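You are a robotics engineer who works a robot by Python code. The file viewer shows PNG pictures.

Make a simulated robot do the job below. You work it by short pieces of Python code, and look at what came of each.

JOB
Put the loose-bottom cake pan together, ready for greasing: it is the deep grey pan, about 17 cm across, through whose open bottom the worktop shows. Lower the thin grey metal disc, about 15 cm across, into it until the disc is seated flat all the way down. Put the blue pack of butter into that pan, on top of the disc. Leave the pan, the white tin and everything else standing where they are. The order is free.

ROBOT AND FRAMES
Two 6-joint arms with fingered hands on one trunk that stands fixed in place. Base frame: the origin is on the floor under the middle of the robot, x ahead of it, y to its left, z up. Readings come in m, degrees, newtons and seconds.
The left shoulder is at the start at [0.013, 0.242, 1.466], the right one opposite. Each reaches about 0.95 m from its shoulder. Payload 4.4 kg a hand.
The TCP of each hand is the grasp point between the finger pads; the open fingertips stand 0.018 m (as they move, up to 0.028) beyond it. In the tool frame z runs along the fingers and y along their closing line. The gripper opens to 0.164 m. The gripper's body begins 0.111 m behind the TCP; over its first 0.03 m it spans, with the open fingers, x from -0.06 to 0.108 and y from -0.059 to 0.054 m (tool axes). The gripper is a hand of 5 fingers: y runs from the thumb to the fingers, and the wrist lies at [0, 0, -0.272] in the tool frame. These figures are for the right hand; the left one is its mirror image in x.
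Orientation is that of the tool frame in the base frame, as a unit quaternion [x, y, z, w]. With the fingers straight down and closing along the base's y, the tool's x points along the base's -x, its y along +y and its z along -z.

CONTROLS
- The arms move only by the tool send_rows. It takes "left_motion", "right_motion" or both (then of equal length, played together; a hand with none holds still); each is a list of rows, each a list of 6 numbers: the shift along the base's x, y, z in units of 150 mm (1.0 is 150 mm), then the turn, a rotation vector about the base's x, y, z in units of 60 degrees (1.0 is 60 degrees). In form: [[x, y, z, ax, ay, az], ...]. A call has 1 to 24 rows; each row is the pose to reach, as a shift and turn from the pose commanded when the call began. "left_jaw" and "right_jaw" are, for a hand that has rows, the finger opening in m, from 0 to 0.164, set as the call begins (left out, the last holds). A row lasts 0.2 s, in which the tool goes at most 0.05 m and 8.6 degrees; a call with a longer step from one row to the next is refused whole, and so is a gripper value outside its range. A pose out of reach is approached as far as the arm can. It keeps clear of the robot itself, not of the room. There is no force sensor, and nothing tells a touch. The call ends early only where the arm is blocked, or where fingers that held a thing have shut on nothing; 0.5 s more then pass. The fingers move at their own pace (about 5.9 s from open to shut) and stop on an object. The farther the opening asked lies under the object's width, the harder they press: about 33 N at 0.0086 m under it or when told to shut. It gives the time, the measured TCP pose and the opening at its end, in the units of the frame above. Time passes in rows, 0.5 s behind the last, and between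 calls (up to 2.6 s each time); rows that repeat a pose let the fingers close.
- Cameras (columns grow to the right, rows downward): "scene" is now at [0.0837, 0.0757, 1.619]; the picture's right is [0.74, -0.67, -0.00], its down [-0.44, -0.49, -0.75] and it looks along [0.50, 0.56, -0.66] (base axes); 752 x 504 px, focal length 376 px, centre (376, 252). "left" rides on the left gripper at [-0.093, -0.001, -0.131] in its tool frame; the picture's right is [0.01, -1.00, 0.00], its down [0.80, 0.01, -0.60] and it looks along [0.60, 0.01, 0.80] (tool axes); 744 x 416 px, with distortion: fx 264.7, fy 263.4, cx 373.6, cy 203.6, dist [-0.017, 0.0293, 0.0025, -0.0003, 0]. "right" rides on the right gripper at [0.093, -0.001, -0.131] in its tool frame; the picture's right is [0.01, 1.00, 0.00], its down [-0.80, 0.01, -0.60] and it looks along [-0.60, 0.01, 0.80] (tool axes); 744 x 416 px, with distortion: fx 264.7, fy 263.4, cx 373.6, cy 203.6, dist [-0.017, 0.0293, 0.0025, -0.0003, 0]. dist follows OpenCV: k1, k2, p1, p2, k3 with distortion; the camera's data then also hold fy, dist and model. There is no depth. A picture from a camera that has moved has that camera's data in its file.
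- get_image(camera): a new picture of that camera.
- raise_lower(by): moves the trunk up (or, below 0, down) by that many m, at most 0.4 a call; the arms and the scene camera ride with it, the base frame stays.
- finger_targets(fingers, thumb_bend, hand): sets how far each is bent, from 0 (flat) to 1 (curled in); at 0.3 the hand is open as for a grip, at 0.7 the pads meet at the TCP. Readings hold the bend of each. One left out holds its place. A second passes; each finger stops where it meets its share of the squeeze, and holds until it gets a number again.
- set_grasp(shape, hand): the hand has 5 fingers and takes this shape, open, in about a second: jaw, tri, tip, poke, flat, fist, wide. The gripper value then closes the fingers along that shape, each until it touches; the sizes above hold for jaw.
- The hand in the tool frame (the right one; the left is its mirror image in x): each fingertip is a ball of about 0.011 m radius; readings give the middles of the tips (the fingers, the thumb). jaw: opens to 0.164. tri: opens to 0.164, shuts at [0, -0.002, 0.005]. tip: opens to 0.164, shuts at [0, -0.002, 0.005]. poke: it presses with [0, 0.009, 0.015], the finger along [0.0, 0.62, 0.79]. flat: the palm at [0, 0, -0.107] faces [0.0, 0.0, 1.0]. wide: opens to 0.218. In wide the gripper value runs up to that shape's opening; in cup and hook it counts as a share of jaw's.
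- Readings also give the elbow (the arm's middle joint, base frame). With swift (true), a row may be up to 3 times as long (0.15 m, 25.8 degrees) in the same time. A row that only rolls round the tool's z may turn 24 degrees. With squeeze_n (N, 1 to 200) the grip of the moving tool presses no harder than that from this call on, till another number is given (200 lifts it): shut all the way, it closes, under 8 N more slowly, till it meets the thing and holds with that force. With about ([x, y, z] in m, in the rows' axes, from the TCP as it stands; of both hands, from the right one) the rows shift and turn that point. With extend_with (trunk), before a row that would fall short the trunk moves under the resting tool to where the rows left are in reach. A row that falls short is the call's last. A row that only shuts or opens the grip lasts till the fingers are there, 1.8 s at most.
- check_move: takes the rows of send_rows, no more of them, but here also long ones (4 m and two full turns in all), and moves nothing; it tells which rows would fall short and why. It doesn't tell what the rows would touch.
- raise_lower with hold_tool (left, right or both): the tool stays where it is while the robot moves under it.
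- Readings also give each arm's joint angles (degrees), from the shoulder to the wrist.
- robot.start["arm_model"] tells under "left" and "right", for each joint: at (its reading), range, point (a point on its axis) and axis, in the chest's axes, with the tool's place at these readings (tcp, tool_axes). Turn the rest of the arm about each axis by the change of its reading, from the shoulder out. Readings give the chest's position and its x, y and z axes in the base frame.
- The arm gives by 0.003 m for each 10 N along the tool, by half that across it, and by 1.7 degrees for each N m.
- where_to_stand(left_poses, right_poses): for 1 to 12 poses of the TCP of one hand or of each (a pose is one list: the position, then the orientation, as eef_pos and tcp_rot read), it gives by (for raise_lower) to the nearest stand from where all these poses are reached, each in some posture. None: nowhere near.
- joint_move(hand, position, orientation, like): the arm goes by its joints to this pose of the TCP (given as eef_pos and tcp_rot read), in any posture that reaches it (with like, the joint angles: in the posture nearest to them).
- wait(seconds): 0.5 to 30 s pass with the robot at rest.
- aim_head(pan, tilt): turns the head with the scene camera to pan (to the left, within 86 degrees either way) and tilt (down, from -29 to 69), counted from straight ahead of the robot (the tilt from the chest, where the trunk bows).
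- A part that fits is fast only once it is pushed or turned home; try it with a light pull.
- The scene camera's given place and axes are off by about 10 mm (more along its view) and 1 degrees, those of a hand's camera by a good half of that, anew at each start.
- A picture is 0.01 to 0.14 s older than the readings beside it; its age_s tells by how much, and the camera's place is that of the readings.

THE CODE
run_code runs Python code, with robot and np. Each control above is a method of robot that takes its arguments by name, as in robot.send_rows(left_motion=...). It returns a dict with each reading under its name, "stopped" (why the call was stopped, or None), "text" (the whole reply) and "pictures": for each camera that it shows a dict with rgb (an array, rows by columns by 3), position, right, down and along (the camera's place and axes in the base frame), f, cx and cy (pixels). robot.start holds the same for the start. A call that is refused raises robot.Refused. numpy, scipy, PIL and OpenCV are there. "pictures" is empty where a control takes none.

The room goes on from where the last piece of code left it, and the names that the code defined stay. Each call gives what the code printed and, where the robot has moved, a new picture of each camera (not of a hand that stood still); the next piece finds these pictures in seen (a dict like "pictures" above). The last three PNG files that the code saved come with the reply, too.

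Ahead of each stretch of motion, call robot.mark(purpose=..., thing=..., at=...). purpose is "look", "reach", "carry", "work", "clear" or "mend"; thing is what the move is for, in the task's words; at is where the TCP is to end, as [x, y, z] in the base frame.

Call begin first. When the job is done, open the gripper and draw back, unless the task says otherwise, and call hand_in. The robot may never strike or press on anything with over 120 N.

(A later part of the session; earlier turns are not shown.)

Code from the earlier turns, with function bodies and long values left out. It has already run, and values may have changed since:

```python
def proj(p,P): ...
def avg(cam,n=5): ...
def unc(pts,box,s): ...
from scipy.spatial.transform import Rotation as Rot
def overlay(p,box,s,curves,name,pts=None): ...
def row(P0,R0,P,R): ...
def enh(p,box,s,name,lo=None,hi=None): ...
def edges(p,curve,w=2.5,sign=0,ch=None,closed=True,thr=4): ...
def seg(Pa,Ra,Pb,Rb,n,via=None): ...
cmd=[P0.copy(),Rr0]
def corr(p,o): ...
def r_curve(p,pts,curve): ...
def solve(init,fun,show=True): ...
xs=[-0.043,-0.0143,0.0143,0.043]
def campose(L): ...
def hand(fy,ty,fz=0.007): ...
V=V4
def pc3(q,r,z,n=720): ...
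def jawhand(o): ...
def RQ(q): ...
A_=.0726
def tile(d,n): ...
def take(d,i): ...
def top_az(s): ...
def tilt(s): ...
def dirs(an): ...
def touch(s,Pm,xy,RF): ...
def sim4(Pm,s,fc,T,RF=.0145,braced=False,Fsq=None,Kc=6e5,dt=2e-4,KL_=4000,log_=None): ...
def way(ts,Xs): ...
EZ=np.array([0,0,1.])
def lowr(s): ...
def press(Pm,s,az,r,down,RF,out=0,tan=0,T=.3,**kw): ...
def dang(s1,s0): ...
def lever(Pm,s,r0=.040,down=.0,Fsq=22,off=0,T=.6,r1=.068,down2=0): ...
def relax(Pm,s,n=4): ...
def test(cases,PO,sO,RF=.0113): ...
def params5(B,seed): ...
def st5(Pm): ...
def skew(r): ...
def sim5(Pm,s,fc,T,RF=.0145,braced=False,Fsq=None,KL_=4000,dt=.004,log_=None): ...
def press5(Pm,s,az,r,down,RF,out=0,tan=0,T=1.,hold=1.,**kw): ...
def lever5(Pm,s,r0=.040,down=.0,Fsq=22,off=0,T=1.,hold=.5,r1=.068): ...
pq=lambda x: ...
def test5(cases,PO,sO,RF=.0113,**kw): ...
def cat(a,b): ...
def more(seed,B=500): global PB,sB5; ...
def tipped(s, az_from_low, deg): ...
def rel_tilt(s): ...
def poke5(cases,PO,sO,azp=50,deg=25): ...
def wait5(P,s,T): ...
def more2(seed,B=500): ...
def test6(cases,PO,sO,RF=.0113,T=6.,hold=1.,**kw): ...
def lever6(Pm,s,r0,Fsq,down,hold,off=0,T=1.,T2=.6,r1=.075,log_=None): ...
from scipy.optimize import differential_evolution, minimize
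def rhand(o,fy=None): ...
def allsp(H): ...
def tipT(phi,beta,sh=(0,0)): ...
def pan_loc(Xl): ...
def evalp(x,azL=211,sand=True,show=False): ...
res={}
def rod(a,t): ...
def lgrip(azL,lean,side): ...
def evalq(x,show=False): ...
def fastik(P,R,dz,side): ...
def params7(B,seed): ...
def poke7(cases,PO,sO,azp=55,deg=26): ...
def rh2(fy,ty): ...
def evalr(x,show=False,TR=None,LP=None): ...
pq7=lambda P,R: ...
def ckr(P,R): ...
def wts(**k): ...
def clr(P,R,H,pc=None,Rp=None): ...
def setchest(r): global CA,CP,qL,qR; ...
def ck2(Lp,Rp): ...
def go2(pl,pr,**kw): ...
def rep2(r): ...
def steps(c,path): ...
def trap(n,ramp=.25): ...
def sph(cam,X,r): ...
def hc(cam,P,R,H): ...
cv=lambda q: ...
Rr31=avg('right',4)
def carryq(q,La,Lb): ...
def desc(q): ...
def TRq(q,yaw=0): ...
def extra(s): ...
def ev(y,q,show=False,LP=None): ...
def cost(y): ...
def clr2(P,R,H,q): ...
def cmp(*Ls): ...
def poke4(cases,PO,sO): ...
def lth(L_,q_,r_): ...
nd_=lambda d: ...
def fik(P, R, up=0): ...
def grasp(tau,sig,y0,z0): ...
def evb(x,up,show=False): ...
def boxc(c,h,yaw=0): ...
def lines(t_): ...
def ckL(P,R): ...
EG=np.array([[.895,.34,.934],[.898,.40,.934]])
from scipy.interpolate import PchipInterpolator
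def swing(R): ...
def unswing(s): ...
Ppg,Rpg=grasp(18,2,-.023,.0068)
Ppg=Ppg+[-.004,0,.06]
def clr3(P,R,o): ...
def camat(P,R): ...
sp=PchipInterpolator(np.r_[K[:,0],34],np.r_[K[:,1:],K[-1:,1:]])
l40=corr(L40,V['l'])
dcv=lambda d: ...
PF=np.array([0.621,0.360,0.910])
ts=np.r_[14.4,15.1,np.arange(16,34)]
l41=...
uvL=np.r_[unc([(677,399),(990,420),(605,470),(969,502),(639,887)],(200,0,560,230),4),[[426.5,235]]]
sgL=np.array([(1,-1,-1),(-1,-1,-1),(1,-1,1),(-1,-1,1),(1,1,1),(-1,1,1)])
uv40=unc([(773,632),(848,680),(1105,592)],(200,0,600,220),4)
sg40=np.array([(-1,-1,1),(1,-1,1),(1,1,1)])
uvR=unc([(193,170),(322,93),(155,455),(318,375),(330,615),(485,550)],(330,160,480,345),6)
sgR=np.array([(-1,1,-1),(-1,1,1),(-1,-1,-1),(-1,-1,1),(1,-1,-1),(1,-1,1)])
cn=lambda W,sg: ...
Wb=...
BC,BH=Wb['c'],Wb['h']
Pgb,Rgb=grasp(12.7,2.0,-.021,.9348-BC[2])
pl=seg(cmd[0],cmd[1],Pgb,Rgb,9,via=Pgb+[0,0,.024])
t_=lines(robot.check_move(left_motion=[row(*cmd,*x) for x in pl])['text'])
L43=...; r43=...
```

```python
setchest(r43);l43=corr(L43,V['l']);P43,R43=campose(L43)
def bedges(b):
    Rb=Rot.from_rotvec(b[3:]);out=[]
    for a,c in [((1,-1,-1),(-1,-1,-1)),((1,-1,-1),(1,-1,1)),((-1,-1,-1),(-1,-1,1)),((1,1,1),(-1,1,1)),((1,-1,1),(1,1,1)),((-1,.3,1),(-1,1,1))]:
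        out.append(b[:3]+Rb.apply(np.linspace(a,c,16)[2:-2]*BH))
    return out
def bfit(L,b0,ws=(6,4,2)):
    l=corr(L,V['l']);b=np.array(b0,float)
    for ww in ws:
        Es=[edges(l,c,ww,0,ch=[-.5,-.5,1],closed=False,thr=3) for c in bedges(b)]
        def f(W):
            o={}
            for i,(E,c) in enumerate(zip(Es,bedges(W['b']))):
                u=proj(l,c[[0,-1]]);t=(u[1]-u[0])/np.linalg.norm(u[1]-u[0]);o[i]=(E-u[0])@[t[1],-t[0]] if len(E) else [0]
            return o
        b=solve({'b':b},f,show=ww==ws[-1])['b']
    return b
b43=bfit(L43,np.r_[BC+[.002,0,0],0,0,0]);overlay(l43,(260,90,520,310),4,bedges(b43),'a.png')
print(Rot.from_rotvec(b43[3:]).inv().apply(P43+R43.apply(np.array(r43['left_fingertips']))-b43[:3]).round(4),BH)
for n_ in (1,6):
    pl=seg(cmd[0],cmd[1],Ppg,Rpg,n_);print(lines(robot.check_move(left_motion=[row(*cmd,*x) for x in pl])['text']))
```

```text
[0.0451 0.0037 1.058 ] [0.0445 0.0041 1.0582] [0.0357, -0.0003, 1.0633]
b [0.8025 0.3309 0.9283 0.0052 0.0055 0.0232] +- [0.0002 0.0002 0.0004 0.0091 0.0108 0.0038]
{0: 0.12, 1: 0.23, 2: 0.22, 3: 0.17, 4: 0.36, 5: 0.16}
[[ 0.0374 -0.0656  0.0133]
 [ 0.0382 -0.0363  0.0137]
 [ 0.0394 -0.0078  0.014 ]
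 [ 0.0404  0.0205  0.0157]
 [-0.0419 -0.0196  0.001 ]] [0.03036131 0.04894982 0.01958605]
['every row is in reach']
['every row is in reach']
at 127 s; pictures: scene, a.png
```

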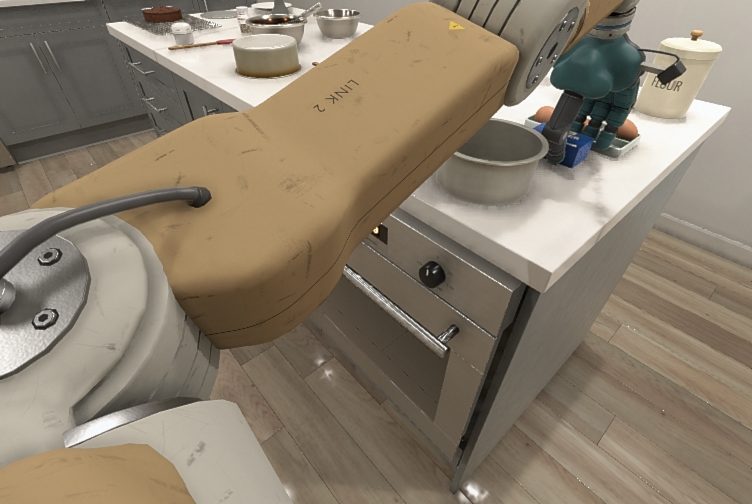

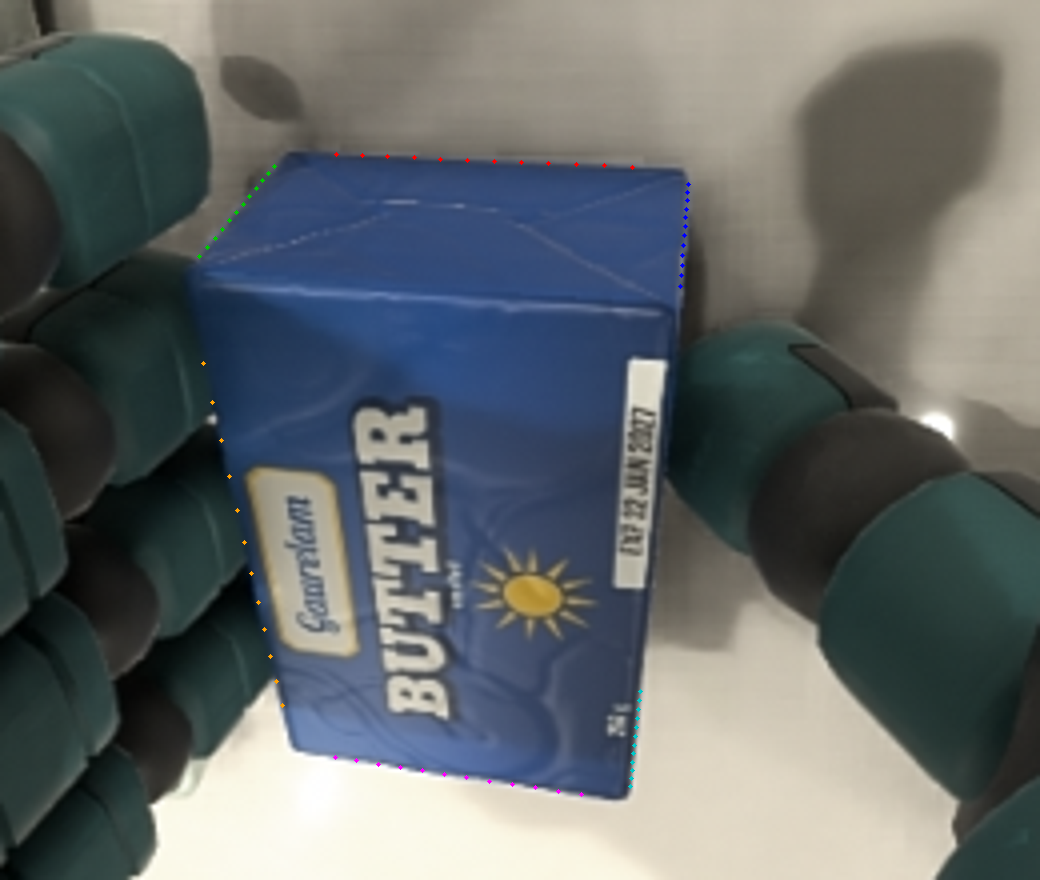

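```python
def inhand(L,b):
    P,R=campose(L);Rb=Rot.from_rotvec(b[3:]);return R.inv().apply(b[:3]+Rb.apply(boxc(np.zeros(3),BH))-P)
BT=inhand(L43,b43);HRel=allsp(jawhand(.066));HG2=allsp(hand(.039,-.043))
def plc(P,R,Hs=HRel):
    B=P+R.apply(BT)-PF;return dict(hand=(pan_loc(P+R.apply(Hs[0])-PF)-Hs[1]).min(),bw=pan_loc(np.c_[B[:,:2],np.maximum(B[:,2],.03)]).min(),low=B[:,2].min()-.003,drop=B[:,2].mean()-.0226)
def evp(x):
    P,R=PF+x[:3],unswing(x[3:]);m=plc(P,R);k=fik(P+[0,0,.02],R)
    return m['drop']+abs(m['low']-.001)+6*(max(.0025-m['hand'],0)+max(.007-m['bw'],0))+2e-3*max(k[2]-112,0)+abs(x[5])*1e-5
for sd_ in (1,2):
    r_=differential_evolution(evp,[(-.03,.03),(-.03,.03),(.05,.09),(-45,10),(-45,10),(-10,100)],maxiter=150,popsize=10,seed=sd_,polish=False,tol=1e-4,recombination=.9);xp=r_.x;print(xp.round(4),{k:round(v*1e3,1) for k,v in plc(PF+xp[:3],unswing(xp[3:])).items()},np.round(fik(PF+xp[:3],unswing(xp[3:])),3))
Pp,sp_=PF+xp[:3],xp[3:];sg=swing(cmd[1])
K=np.array([(0,*cmd[0],*sg),(2,*(cmd[0]+[0,0,.008]),sg[0],sg[1]-1.5,sg[2]),(7,.792,.308,1.012,0,-21.5,1),(12,.735,.32,1.053,-3,-35,10),(17,.665,.335,1.052,-8,-37,sp_[2]*.6),(22,*(Pp+[0,0,.03]),sp_[0],sp_[1]-3,sp_[2])])
sp=PchipInterpolator(np.r_[-1,K[:,0],23],np.r_[K[:1,1:],K[:,1:],K[-1:,1:]]);pth=[(sp(i)[:3],unswing(sp(i)[3:])) for i in range(1,23)];print(steps(cmd,pth))
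for i,x in enumerate(pth): print(i+1,x[0].round(3),{k:round(float(v*1e3)) for k,v in plc(*x,HG2).items()},np.round(fik(*x),3))
print(lines(robot.check_move(left_motion=[row(*cmd,*x) for x in pth])['text']))
```

```text
[  0.011   -0.0163   0.0747 -17.5027 -22.5677  36.7108] {'hand': np.float64(2.5), 'bw': np.float64(7.0), 'low': np.float64(7.5), 'drop': np.float64(30.7)} [ 67.908  91.801 110.045   0.165]
[  0.0117  -0.0158   0.0747 -16.4556 -23.2981  39.2716] {'hand': np.float64(2.5), 'bw': np.float64(7.0), 'low': np.float64(7.5), 'drop': np.float64(30.7)} [ 67.783  92.767 110.044   0.168]
(np.float64(0.0166), np.float64(6.13))
1 [0.8   0.309 0.943] {'hand': 9, 'bw': 70, 'low': -4, 'drop': -3} [ 35.466  25.386 100.243   0.006]
2 [0.8   0.309 0.948] {'hand': 9, 'bw': 68, 'low': 1, 'drop': 3} [ 35.706  29.343 101.671   0.009]
3 [0.8   0.309 0.957] {'hand': 10, 'bw': 64, 'low': 10, 'drop': 12} [ 36.073  32.624 102.937   0.013]
4 [0.799 0.308 0.97 ] {'hand': 15, 'bw': 61, 'low': 22, 'drop': 25} [ 36.733  35.884 104.336   0.017]
5 [0.797 0.308 0.985] {'hand': 22, 'bw': 58, 'low': 36, 'drop': 40} [ 37.515  39.251 105.742   0.021]
6 [0.795 0.308 1.   ] {'hand': 28, 'bw': 58, 'low': 49, 'drop': 54} [ 38.39   42.893 107.051   0.027]
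7 [0.792 0.308 1.012] {'hand': 33, 'bw': 57, 'low': 60, 'drop': 66} [ 39.336  47.008 108.164   0.034]
8 [0.786 0.309 1.023] {'hand': 34, 'bw': 53, 'low': 68, 'drop': 77} [ 40.787  53.556 109.578   0.048]
9 [0.776 0.311 1.034] {'hand': 34, 'bw': 45, 'low': 77, 'drop': 87} [ 42.951  62.095 111.028   0.068]
10 [0.763 0.314 1.043] {'hand': 32, 'bw': 35, 'low': 83, 'drop': 97} [ 45.545  70.443 111.921   0.091]
11 [0.749 0.317 1.05 ] {'hand': 29, 'bw': 24, 'low': 87, 'drop': 103} [ 48.279  77.47  112.28    0.113]
12 [0.735 0.32  1.053] {'hand': 27, 'bw': 16, 'low': 87, 'drop': 105} [ 50.719  82.46  112.48    0.13 ]
13 [0.721 0.323 1.053] {'hand': 27, 'bw': 12, 'low': 85, 'drop': 105} [ 53.118  86.369 112.727   0.144]
14 [0.706 0.326 1.053] {'hand': 27, 'bw': 14, 'low': 82, 'drop': 104} [ 55.955  90.285 112.682   0.159]
15 [0.69  0.329 1.053] {'hand': 30, 'bw': 17, 'low': 79, 'drop': 103} [ 59.085  93.829 112.16    0.173]
16 [0.676 0.332 1.052] {'hand': 34, 'bw': 19, 'low': 77, 'drop': 102} [ 62.144  96.687 111.121   0.184]
17 [0.665 0.335 1.052] {'hand': 37, 'bw': 19, 'low': 75, 'drop': 100} [ 64.821  98.589 109.704   0.192]
18 [0.656 0.337 1.048] {'hand': 36, 'bw': 15, 'low': 69, 'drop': 95} [ 67.007  98.984 108.584   0.194]
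19 [0.647 0.34  1.039] {'hand': 31, 'bw': 19, 'low': 59, 'drop': 85} [ 68.586  97.958 108.2     0.189]
20 [0.64  0.342 1.028] {'hand': 25, 'bw': 23, 'low': 49, 'drop': 74} [ 69.461  96.209 108.411   0.182]
21 [0.635 0.344 1.018] {'hand': 20, 'bw': 19, 'low': 42, 'drop': 64} [ 69.769  94.522 108.896   0.175]
22 [0.633 0.344 1.015] {'hand': 18, 'bw': 16, 'low': 37, 'drop': 60} [ 69.803  93.762 109.172   0.172]
['every row is in reach']
at 127 s; pictures: scene
```

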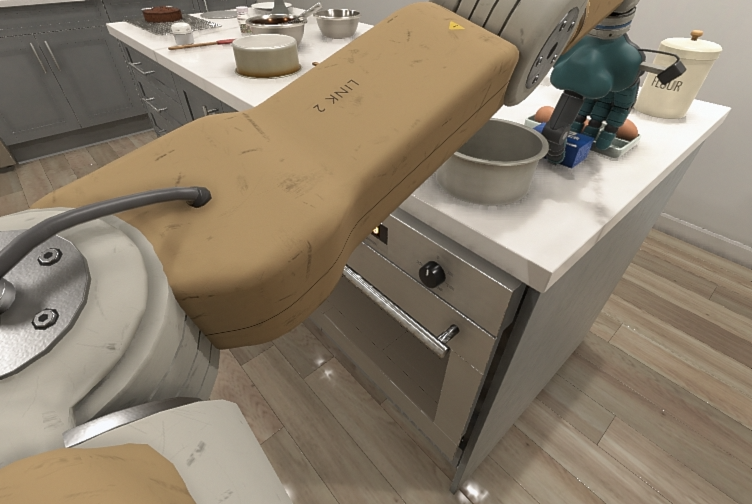

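```python
K[3,3]+=.006;K[4,3]+=.005;K[3,5]-=1;K[4,5]-=.5
sp=PchipInterpolator(np.r_[-1,K[:,0],23],np.r_[K[:1,1:],K[:,1:],K[-1:,1:]]);pth=[(sp(i)[:3],unswing(sp(i)[3:])) for i in range(1,23)]
robot.mark(purpose='carry',thing='blue pack of butter',at=Pp.tolist())
r44=go2(pth[:5],None)
L44=avg('left',4)
def carryb(b,La,Lb):
    Pa,Ra=campose(La);Pb,Rb=campose(Lb);D=Rb*Ra.inv();return np.r_[Pb+D.apply(b[:3]-Pa),(D*Rot.from_rotvec(b[3:])).as_rotvec()]
bi=carryb(b43,L43,L44);b44=bfit(L44,bi);print((b44-bi).round(4))
```

```text
stopped None t 129.2 pos [0.7985, 0.3109, 0.9855] w 0.0573 bend [0.56, 0.55] q [89.5, 29.9, 0.0, 38.9, 20.9, -106.3, 1.0]
 tips [[-0.0432, 0.0401, 0.0069], [-0.0143, 0.0402, 0.0069], [0.0138, 0.0397, 0.0071], [0.0435, 0.0397, 0.0064], [0.0003, -0.0428, 0.0028]]
 err mm [1.6 2.6 1.1] deg [-0.3   0.75 -0.3 ] chest [0.0361, 0.0001, 1.0635]
RIGHT [0.6479, -0.0604, 1.0186] w 0.1089 [0.44, 0.44] [51.8, 29.7, 0.0, 79.0, 110.5, -79.7, -32.7] 
 tips [[0.0437, 0.0645, 0.0072], [0.0144, 0.0646, 0.0068], [-0.0142, 0.0653, 0.0065], [-0.0436, 0.0646, 0.0067], [-0.0004, -0.0676, 0.0036]] 
 err mm [-0.9  0.2  1.7] deg [0.05 0.2  0.21]
b [ 0.8007  0.329   0.9738 -0.0175 -0.1203  0.023 ] +- [0.0002 0.0002 0.0004 0.0087 0.0106 0.0037]
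{0: 0.09, 1: 0.2, 2: 0.17, 3: 0.23, 4: 0.24, 5: 0.23}
[ 0.0007  0.      0.0016 -0.0023 -0.0287 -0.    ]
at 129 s; pictures: scene, left
```

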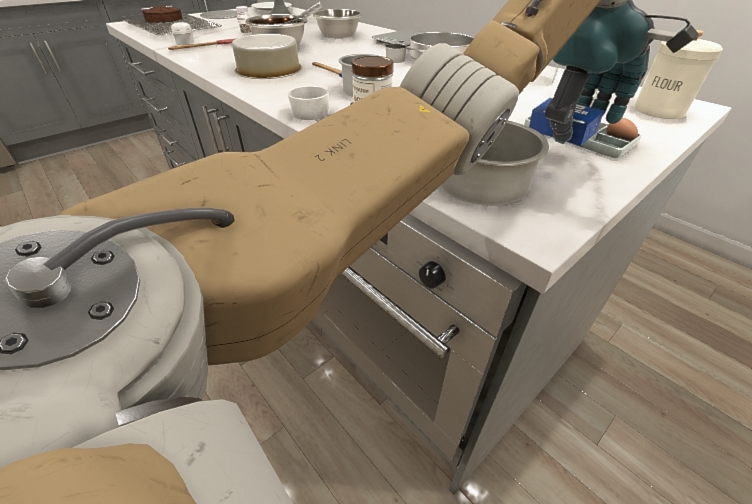

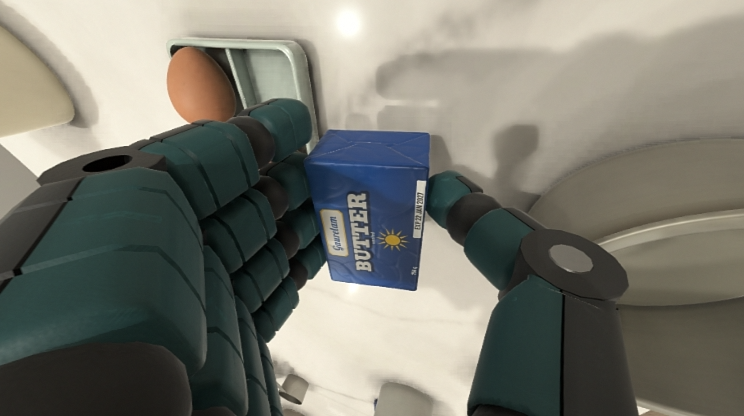

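```python
pl=[(sp(i)[:3],unswing(sp(i)[3:])) for i in np.r_[5.4,np.arange(6,23)]]
t_=lines(robot.check_move(left_motion=[row(*cmd,*x) for x in pl])['text']);print(t_)
if t_[0].startswith('every'):
    r45=go2(pl,None)
    L45=avg('left',5);S45=avg('scene',4);Rr45=avg('right',4);l45=corr(L45,V['l'])
    bi=carryb(b44,L44,L45);b45=bfit(L45,bi);print((b45-bi).round(4))
    overlay(l45,(150,0,650,416),3,[pc3(np.r_[PF,0,0],.0859,.0736,200),pc3(np.r_[PF,0,0],.0777,.0726,200),pc3(np.r_[PF,0,0],A_,.003,120),np.concatenate(bedges(b45))],'a.png')
```

```text
['every row is in reach']
stopped None t 133.9 pos [0.6316, 0.3457, 1.0167] w 0.0573 bend [0.56, 0.55] q [58.4, 59.0, 0.0, 94.6, 75.2, -109.2, 69.4]
 tips [[-0.0432, 0.0401, 0.0069], [-0.0143, 0.0402, 0.0069], [0.0138, 0.0397, 0.0071], [0.0418, 0.0395, 0.0064], [0.0003, -0.0428, 0.0028]]
 err mm [-1.1  1.5  2. ] deg [-0.34  0.36 -0.03] chest [0.0358, 0.0021, 1.0649]
RIGHT [0.6497, -0.0595, 1.0188] w 0.1089 [0.44, 0.44] [51.9, 29.6, 0.0, 78.6, 110.5, -79.8, -32.9] 
 tips [[0.0437, 0.0645, 0.0072], [0.0144, 0.0646, 0.0068], [-0.0142, 0.0653, 0.0065], [-0.0436, 0.0646, 0.0067], [-0.0004, -0.0676, 0.0036]] 
 err mm [0.9 1.1 1.9] deg [0.05 0.2  0.21]
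b [ 0.6236  0.3553  0.9961 -0.5161 -0.166   0.648 ] +- [0.0002 0.0001 0.0004 0.0095 0.0105 0.0028]
{0: 0.08, 1: 0.14, 2: 0.13, 3: 0.14, 4: 0.2, 5: 0.21}
[-0.0001 -0.0002  0.0003  0.0052 -0.0011  0.0019]
at 134 s; pictures: scene, left, a.png
```

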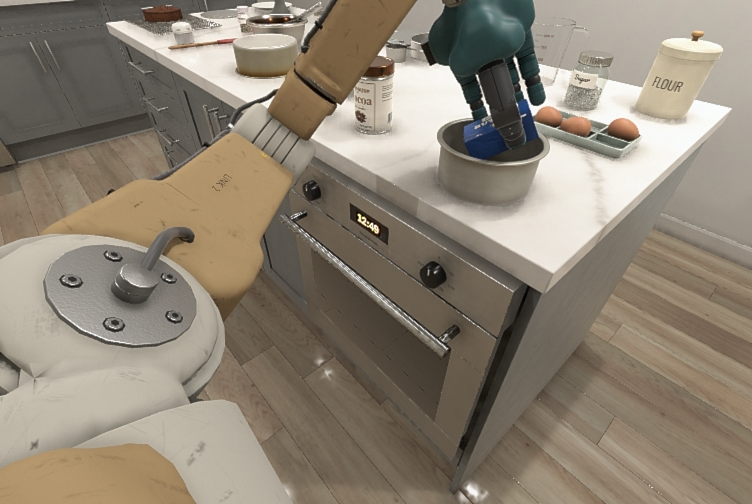

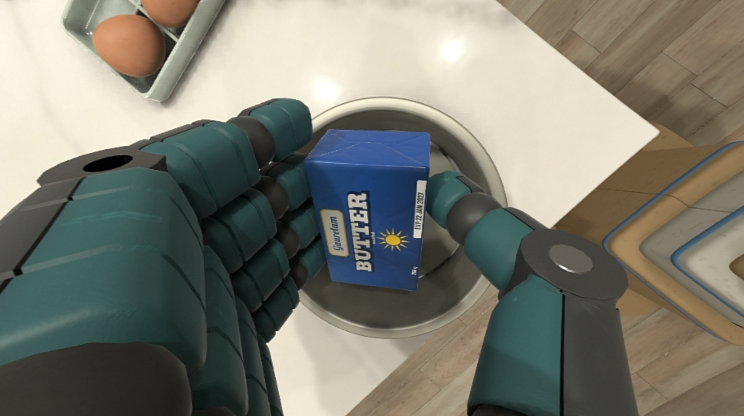

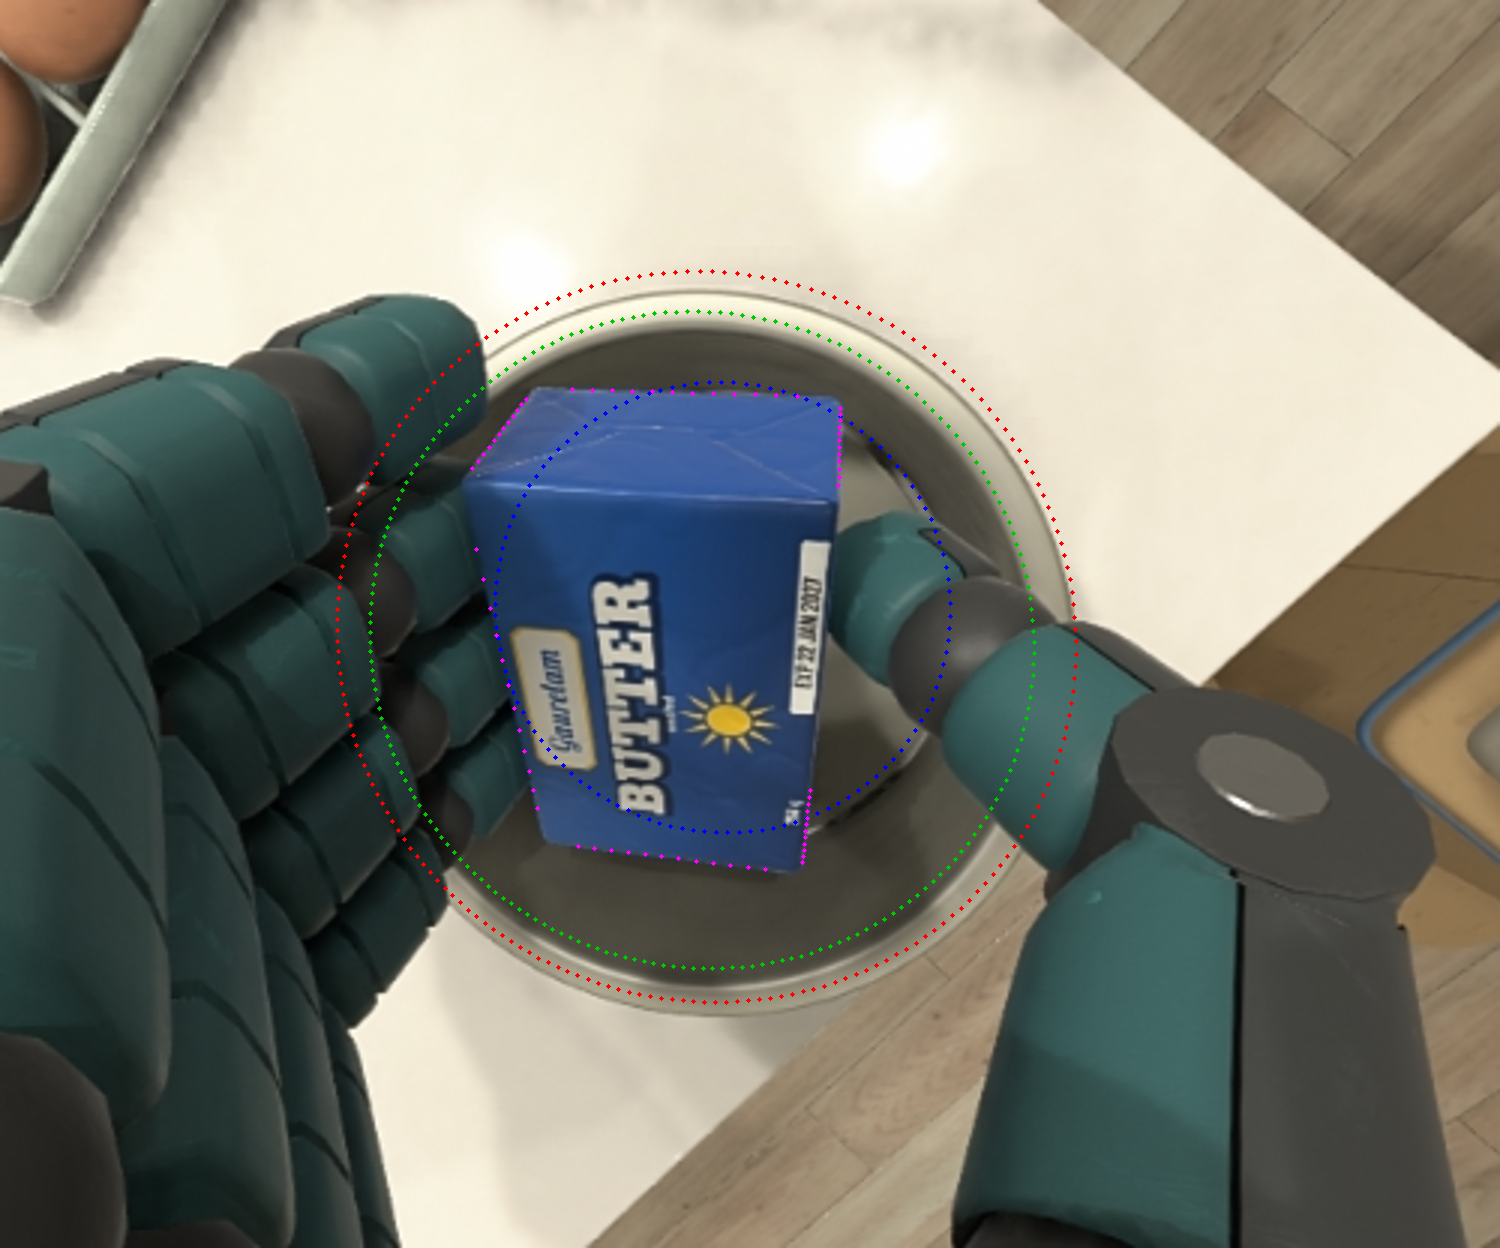

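```python
bx=(150,0,650,416);o_=unc([(500,348),(600,303),(700,290),(800,302),(900,345),(990,425),(1050,520),(1072,610),(1000,872),(920,950),(820,1000),(720,1016),(620,1005),(530,970),(460,915)],bx,3)
i_=unc([(510,385),(600,342),(700,328),(800,343),(900,396),(970,470),(1020,570),(960,850),(880,935),(790,977),(700,986),(600,968),(520,930)],bx,3)
W=solve({'c':PF},lambda W:{'o':r_curve(l45,o_,pc3(np.r_[W['c'],0,0],.0859,.0736)),'i':r_curve(l45,i_,pc3(np.r_[W['c'],0,0],.0777,.0726))*.5})
P45,R45=campose(L45);dP,dR=P45-cmd[0],R45*cmd[1].inv();print(dP);PF=np.r_[W['c'][:2],.910];BT=inhand(L45,b45);setchest(r45)
H=hand(.0415,-.045);H['thumb']=(H['thumb'][0],H['thumb'][1]-.0012);HR3=allsp(H)
def evp(x):
    P,R=PF+x[:3],unswing(x[3:]);m=plc(P,R,HR3);k=fik(P+[0,0,.01],R)
    return m['drop']+abs(m['low']-.0005)+6*(max(.001-m['hand'],0)+max(.004-m['bw'],0))+2e-3*max(k[2]-112,0)+abs(x[5]-sp_[2])*3e-5
r_=differential_evolution(evp,[(-.03,.03),(-.03,.03),(.05,.09),(-45,10),(-45,10),(20,60)],maxiter=200,popsize=10,seed=1,polish=False,tol=1e-4,recombination=.9);xp=r_.x
Pp,Rp_=PF+xp[:3],unswing(xp[3:]);print(xp.round(4),swing(R45),np.round(fik(Pp,Rp_),3))
pa=seg(P45,R45,Pp,Rp_,8,via=Pp+[0,0,.012])
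for x in pa: print(x[0].round(4),{k:round(float(v*1e3),1) for k,v in plc(*x,HR3).items()})
B=Pp+Rp_.apply(BT)-PF;print('low corner',B[B[:,2].argmin()].round(4),'tilt',np.degrees(np.arccos((Rp_*R45.inv()*Rot.from_rotvec(b45[3:])).apply(EZ)[2])))
```

```text
c [0.6186 0.3626 0.9101] +- [0.0004 0.0003 0.0005]
{'o': 0.85, 'i': 0.7}
[-0.00211882  0.00078472  0.0016692 ]
[0.0449 0.0066 1.0588] [0.0455 0.0051 1.0582] [0.0358, 0.0021, 1.0649]
[  0.0138  -0.0189   0.0673 -17.7307 -24.6406  39.2724] [-16.71017657 -26.00271402  39.24483164] [ 68.94   94.618 106.504   0.176]
[0.6309 0.3448 1.0119] {'hand': 14.6, 'bw': 15.1, 'low': 36.6, 'drop': 59.1}
[0.6313 0.3446 1.006 ] {'hand': 11.4, 'bw': 9.7, 'low': 30.6, 'drop': 53.2}
[0.6316 0.3443 0.9995] {'hand': 9.0, 'bw': 5.1, 'low': 23.9, 'drop': 46.7}
[0.632  0.3441 0.9931] {'hand': 6.9, 'bw': 4.4, 'low': 17.4, 'drop': 40.3}
[0.6322 0.3439 0.9874] {'hand': 4.9, 'bw': 4.2, 'low': 11.6, 'drop': 34.6}
[0.6324 0.3438 0.9828] {'hand': 3.2, 'bw': 4.1, 'low': 6.9, 'drop': 30.0}
[0.6324 0.3438 0.9794] {'hand': 1.8, 'bw': 4.0, 'low': 3.5, 'drop': 26.6}
[0.6325 0.3438 0.9773] {'hand': 1.0, 'bw': 4.0, 'low': 1.3, 'drop': 24.5}
low corner [0.0096 0.0342 0.0043] tilt 30.530642386439673
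at 134 s; pictures: none, as the robot has not moved
```

```python
Rb_t=R45.inv()*Rot.from_rotvec(b45[3:]);Cb_t=R45.inv().apply(b45[:3]-P45);BV=np.array([[a,b,c] for a in(-1,1) for b in(-1,1) for c in(-1,1)])*BH
def settled(P,R):
    Rb=R*Rb_t;Vv=P+R.apply(Cb_t)+Rb.apply(BV)-PF;lo=Vv[Vv[:,2].argmin()];ax=Rb.apply(EZ);k=np.cross(ax,EZ);k*=np.arccos(ax[2])/np.linalg.norm(k);U=lo+Rot.from_rotvec(k).apply(Vv-lo);return .074-np.hypot(U[:,0],U[:,1]).max(),np.degrees(np.arccos(ax[2]))
for wl in (1,0):
    def evp(x):
        P,R=PF+x[:3],unswing(x[3:]);m=plc(P,R,HR3);k=fik(P+[0,0,.005],R)
        return m['drop']+wl*abs(m['low']-.0005)+6*(max(.001-m['hand'],0)+max(.004-m['bw'],0)+max(.005-settled(P,R)[0],0)+max(-m['low'],0))+2e-3*max(k[2]-113,0)+abs(x[5]-sp_[2])*3e-5
    r_=differential_evolution(evp,[(-.03,.03),(-.03,.03),(.05,.09),(-45,10),(-45,10),(0,70)],maxiter=200,popsize=10,seed=1,polish=False,tol=1e-4,recombination=.9);xp=res['p',wl]=r_.x
    Pp,Rp_=PF+xp[:3],unswing(xp[3:]);print(xp.round(4),np.round(fik(Pp,Rp_),3),{k:round(float(v*1e3),1) for k,v in plc(Pp,Rp_,HR3).items()},np.round(settled(Pp,Rp_),4))
```

```text
[  0.0077  -0.0116   0.0676 -13.2361 -22.5149  34.8544] [ 67.121  94.634 112.521   0.176] {'hand': 1.0, 'bw': 12.3, 'low': 7.2, 'drop': 26.2} [ 0.005 24.871]
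[  0.0073  -0.0122   0.0677 -13.9261 -22.0376  34.8237] [ 67.169  94.003 112.521   0.173] {'hand': 1.0, 'bw': 13.2, 'low': 7.1, 'drop': 26.1} [ 0.005  25.1518]
at 134 s; pictures: none, as the robot has not moved
```

```python
def evp(x):
    P,R=PF+x[:3],unswing(x[3:]);m=plc(P,R,HR3);k=fik(P+[0,0,.005],R)
    return m['drop']+1.5*abs(m['low']-.0005)+8*(max(-.0005-m['hand'],0)+max(.004-m['bw'],0)+max(.004-settled(P,R)[0],0)+max(-m['low'],0))+2e-3*max(k[2]-111,0)+abs(x[5]-sp_[2])*3e-5
xp=differential_evolution(evp,[(-.03,.03),(-.03,.03),(.05,.09),(-45,10),(-45,10),(0,70)],maxiter=200,popsize=10,seed=1,polish=False,tol=1e-4,recombination=.9).x
Pp,Rp_=PF+xp[:3],unswing(xp[3:]);print(xp.round(4),{k:round(float(v*1e3),1) for k,v in plc(Pp,Rp_,HR3).items()},np.round(settled(Pp,Rp_),4))
pl=seg(cmd[0],cmd[1],Pp-dP,dR.inv()*Rp_,8,via=Pp-dP+[0,0,.012])
t_=lines(robot.check_move(left_motion=[row(*cmd,*x) for x in pl])['text']);print(t_)
if t_[0].startswith('every'):
    robot.mark(purpose='carry',thing='blue pack of butter',at=pl[-1][0].tolist())
    r46=go2(pl,None);L46=avg('left',4);l46=corr(L46,V['l']);P46,R46=campose(L46);print(P46-Pp,{k:round(float(v*1e3),1) for k,v in plc(P46,R46,HR3).items()},np.round(settled(P46,R46),4))
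    overlay(l46,(150,0,650,416),3,[pc3(np.r_[PF,0,0],.0859,.0736,200),pc3(np.r_[PF,0,0],A_,.003,120)],'a.png')
```

```text
[  0.0073  -0.0119   0.0653 -14.7512 -22.8266  33.7483] {'hand': -0.5, 'bw': 12.9, 'low': 3.9, 'drop': 23.6} [ 0.004  26.0792]
['every row is in reach']
stopped None t 135.8 pos [0.6272, 0.3498, 0.9758] w 0.0571 bend [0.56, 0.55] q [55.2, 57.1, 0.0, 95.1, 72.7, -110.5, 62.8]
 tips [[-0.0432, 0.0401, 0.0069], [-0.0143, 0.0402, 0.0069], [0.0138, 0.0397, 0.0071], [0.0424, 0.0398, 0.0072], [0.0003, -0.0428, 0.0028]]
 err mm [-0.8 -0.2  2.1] deg [-0.48  0.45 -0.13] chest [0.0354, 0.0019, 1.0651]
RIGHT [0.6495, -0.0597, 1.019] w 0.1089 [0.44, 0.44] [51.8, 29.6, 0.0, 78.6, 110.5, -79.8, -32.9] 
 tips [[0.0437, 0.0645, 0.0072], [0.0144, 0.0646, 0.0068], [-0.0142, 0.0653, 0.0065], [-0.0436, 0.0646, 0.0067], [-0.0004, -0.0676, 0.0036]] 
 err mm [0.7 0.9 2.1] deg [0.01 0.04 0.05]
[ 0.00111468 -0.00082388  0.00174632] {'hand': 0.3, 'bw': 11.5, 'low': 5.5, 'drop': 25.3} [ 0.0025 26.2427]
at 136 s; pictures: scene, left, a.png
```

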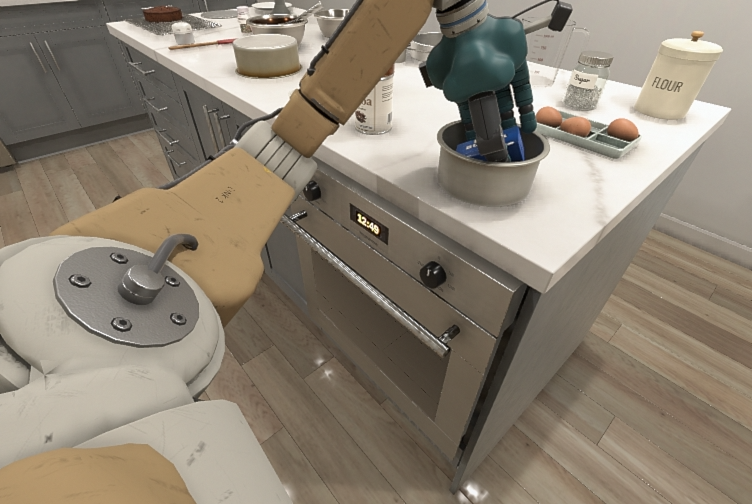

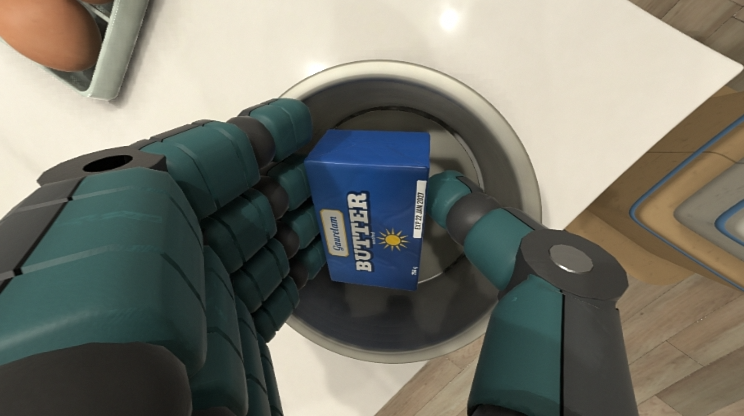

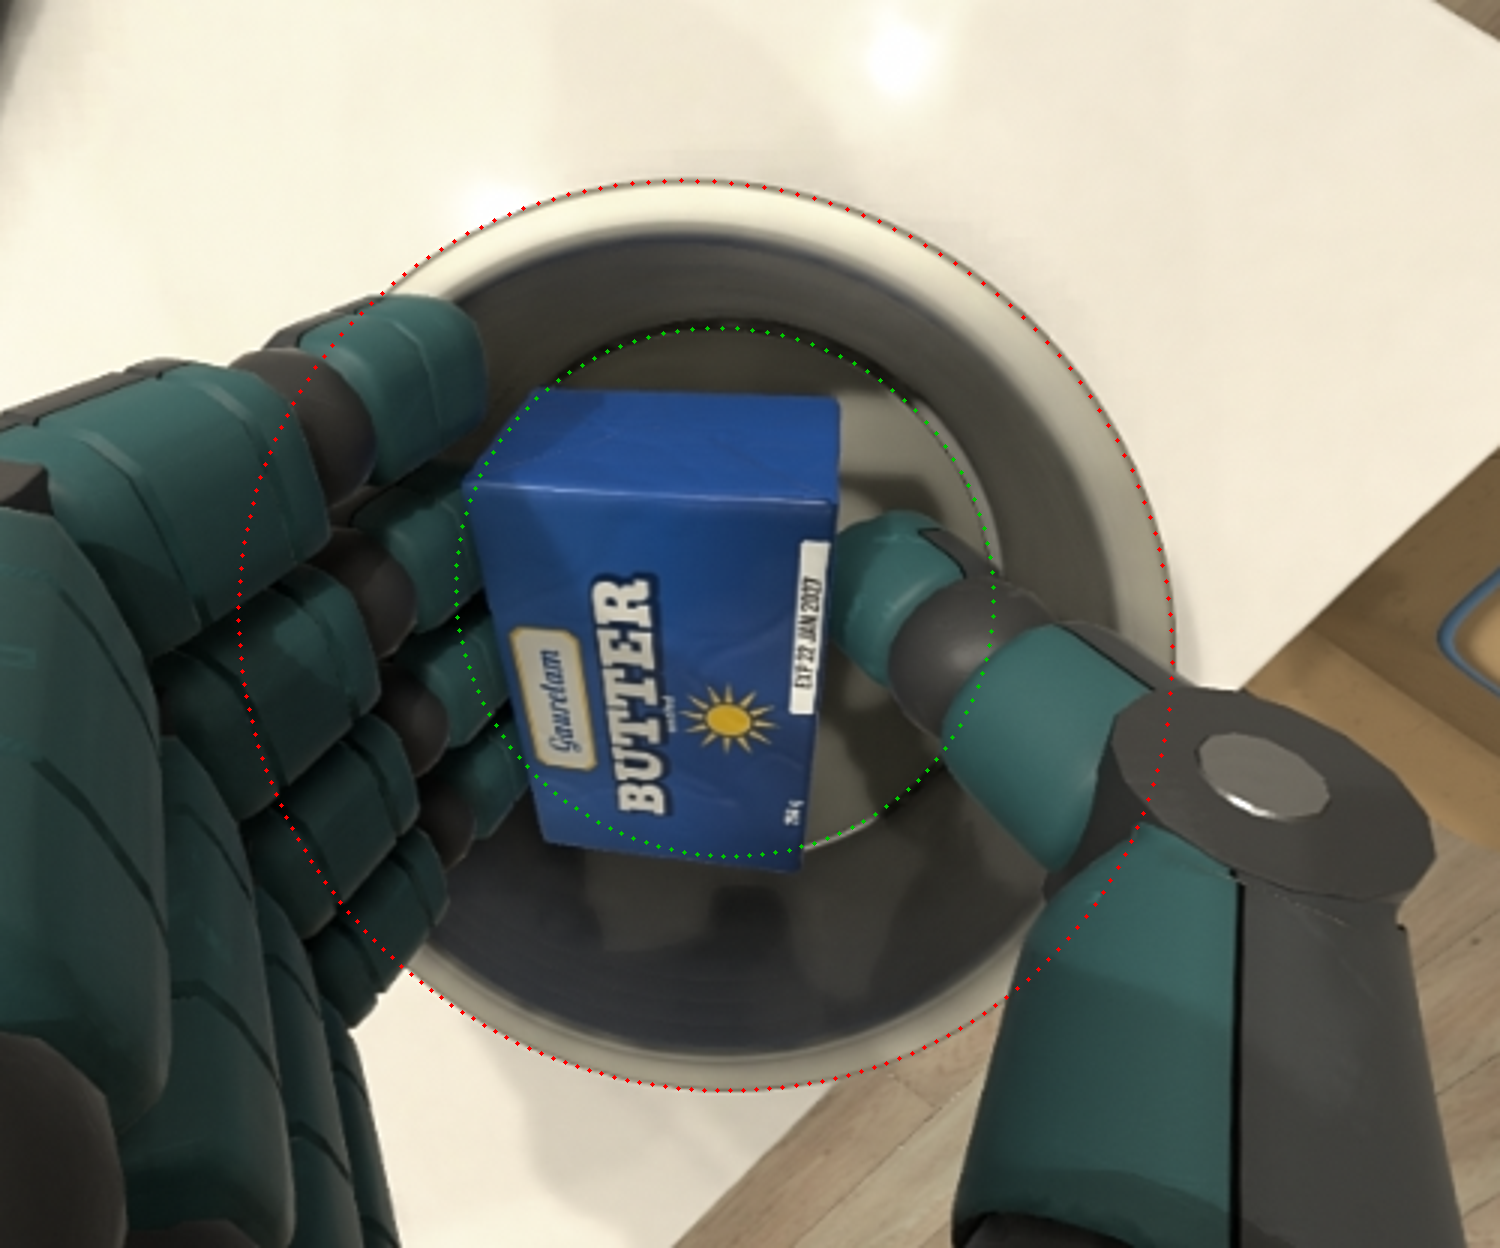

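```python
Pe=cmd[0]+[-.0012,.001,-.002]
robot.mark(purpose='clear',thing='blue pack of butter',at=Pe.tolist())
r47=go2([(Pe,cmd[1])],None,left_jaw=0.068)
L47=avg('left',5);enh(L47,(220,40,560,380),4,'a.png')
```

```text
stopped None t 136.5 pos [0.6274, 0.3499, 0.9759] w 0.0587 bend [0.56, 0.55] q [55.1, 57.2, 0.0, 95.0, 72.7, -110.3, 62.5]
 tips [[-0.0427, 0.0408, 0.0072], [-0.0135, 0.0407, 0.0066], [0.0138, 0.0408, 0.0076], [0.0437, 0.0406, 0.0069], [0.0003, -0.0428, 0.0028]]
 err mm [ 0.6 -1.1  4.2] deg [-0.43  0.27 -0.15] chest [0.0354, 0.0008, 1.0655]
RIGHT [0.6483, -0.0594, 1.0186] w 0.1089 [0.44, 0.44] [51.9, 29.5, 0.0, 78.4, 110.4, -79.9, -33.0] 
 tips [[0.0437, 0.0645, 0.0072], [0.0144, 0.0646, 0.0068], [-0.0142, 0.0653, 0.0065], [-0.0436, 0.0646, 0.0067], [-0.0004, -0.0676, 0.0036]] 
 err mm [-0.5  1.2  1.7] deg [0.11 0.13 0.11]
at 137 s; pictures: scene, left, a.png
```

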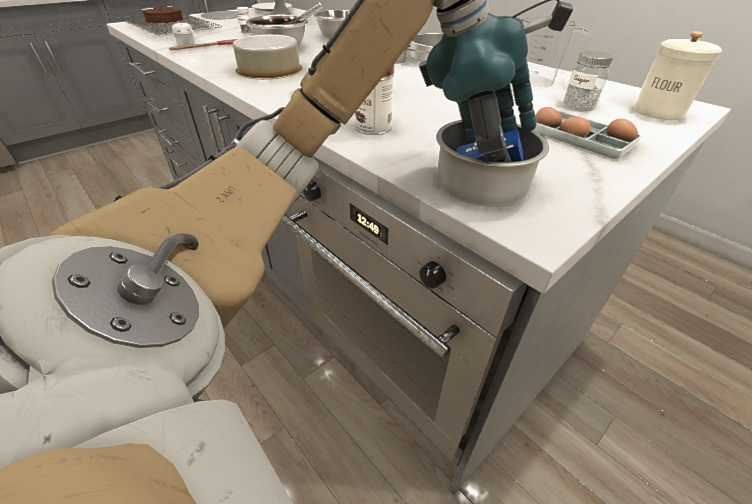

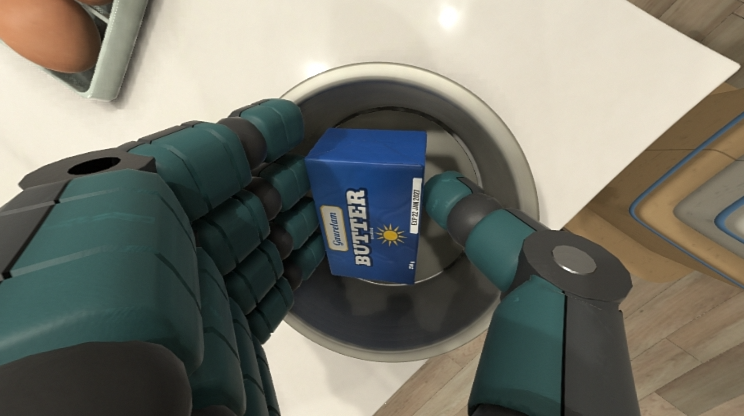

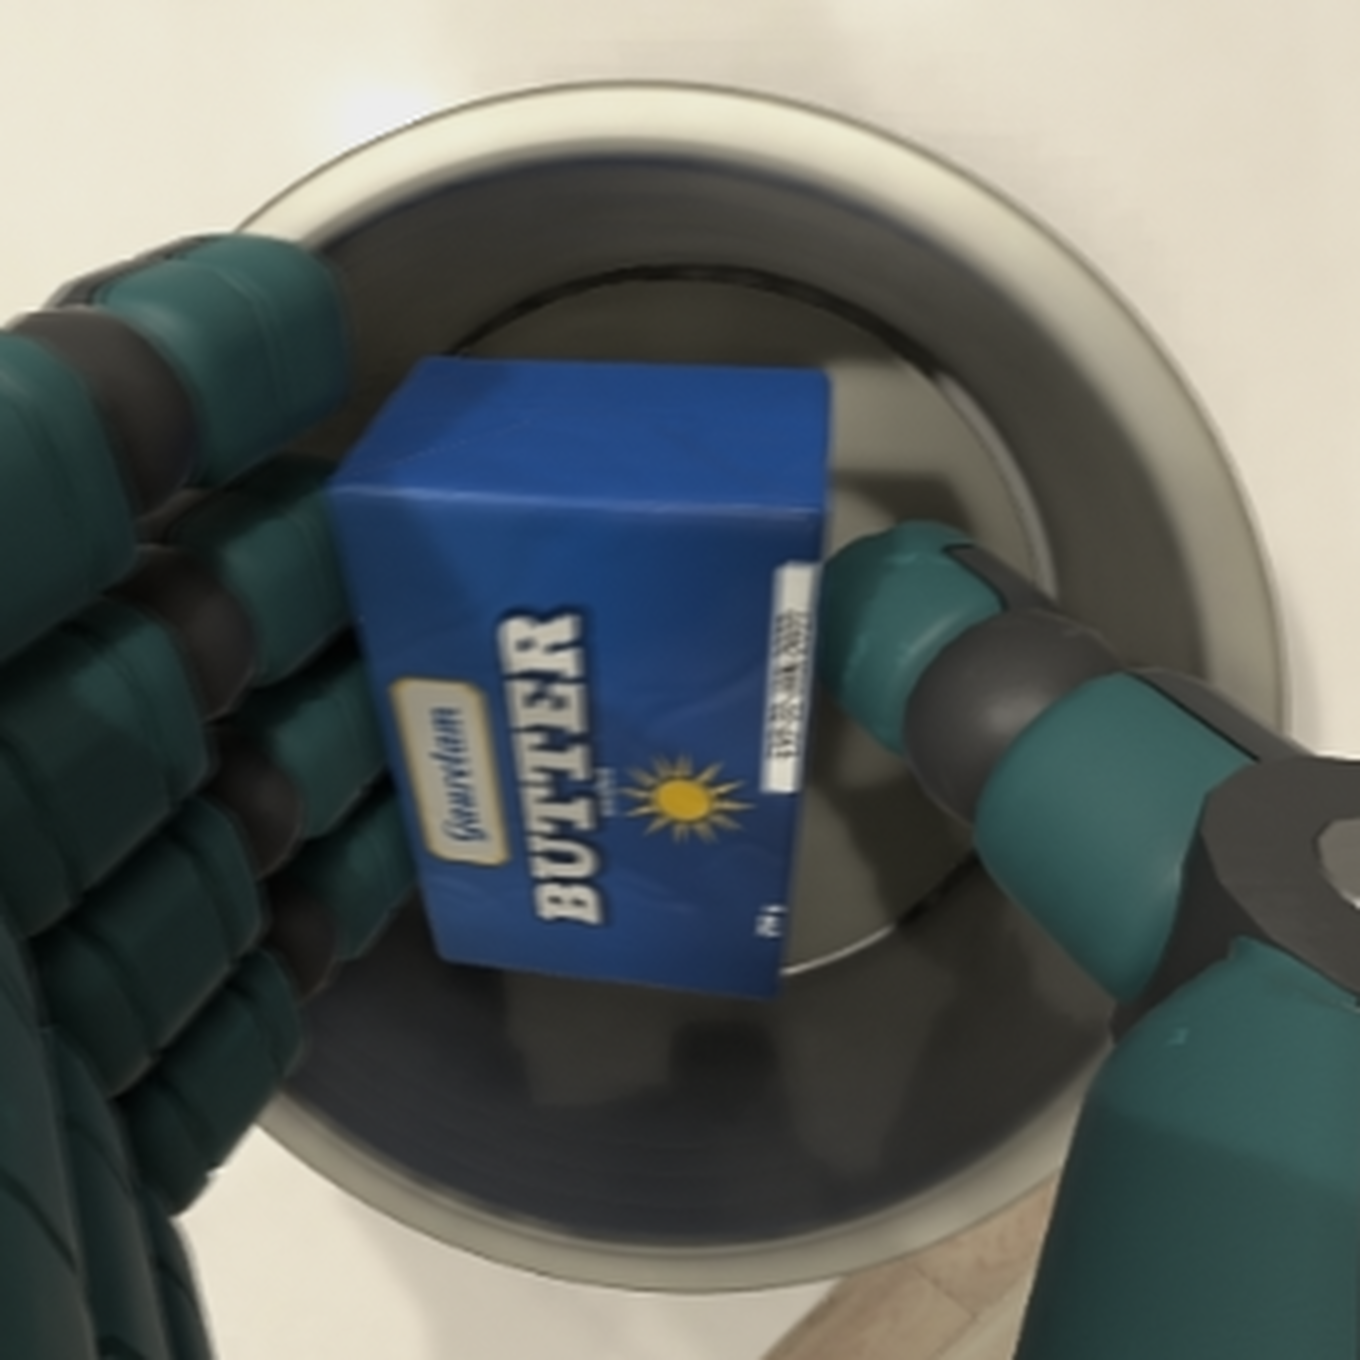

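```python
rr_=robot.get_image(camera='left');print(rr_['text'][:700])
L48=avg('left',4);S48=avg('scene',4);Rr48=avg('right',4);l48=corr(L48,V['l']);P48,R48=campose(L48)
b48=bfit(L48,carryb(b45,L45,L48),ws=(8,6,4,2));print((b48[:3]+Rot.from_rotvec(b48[3:]).apply(BV)-PF).round(4))
enh(S48,(425,70,565,210),8,'b.png');enh(Rr48,(285,0,405,110),9,'c.png');overlay(l48,(150,0,650,416),3,[pc3(np.r_[PF,0,0],.0859,.0736,200)],'a.png')
H=hand(.0407,-.0428)
for k,(X,r) in H.items():
    d=pan_loc(P48+R48.apply(X)-PF)-r;print(k,(d.reshape(4,-1).min(1) if k=='fing' else d.min()).round(4))
```

```text
taken
b [ 0.6208  0.3657  0.9452 -0.4401 -0.1031  0.5878] +- [0.0002 0.0002 0.0007 0.0138 0.0152 0.0035]
{0: 0.21, 1: 1.21, 2: 0.63, 3: 0.27, 4: 0.73, 5: 0.24}
[[ 0.0064 -0.0574  0.0395]
 [-0.0021 -0.0429  0.0748]
 [-0.0439  0.0152 -0.0026]
 [-0.0524  0.0298  0.0327]
 [ 0.0568 -0.0236  0.0377]
 [ 0.0482 -0.009   0.073 ]
 [ 0.0065  0.0491 -0.0044]
 [-0.0021  0.0636  0.0309]]
thumb 0.0008
fing [0.0026 0.0133 0.0173 0.0023]
body 0.0601
at 138 s; pictures: b.png, c.png, a.png
```

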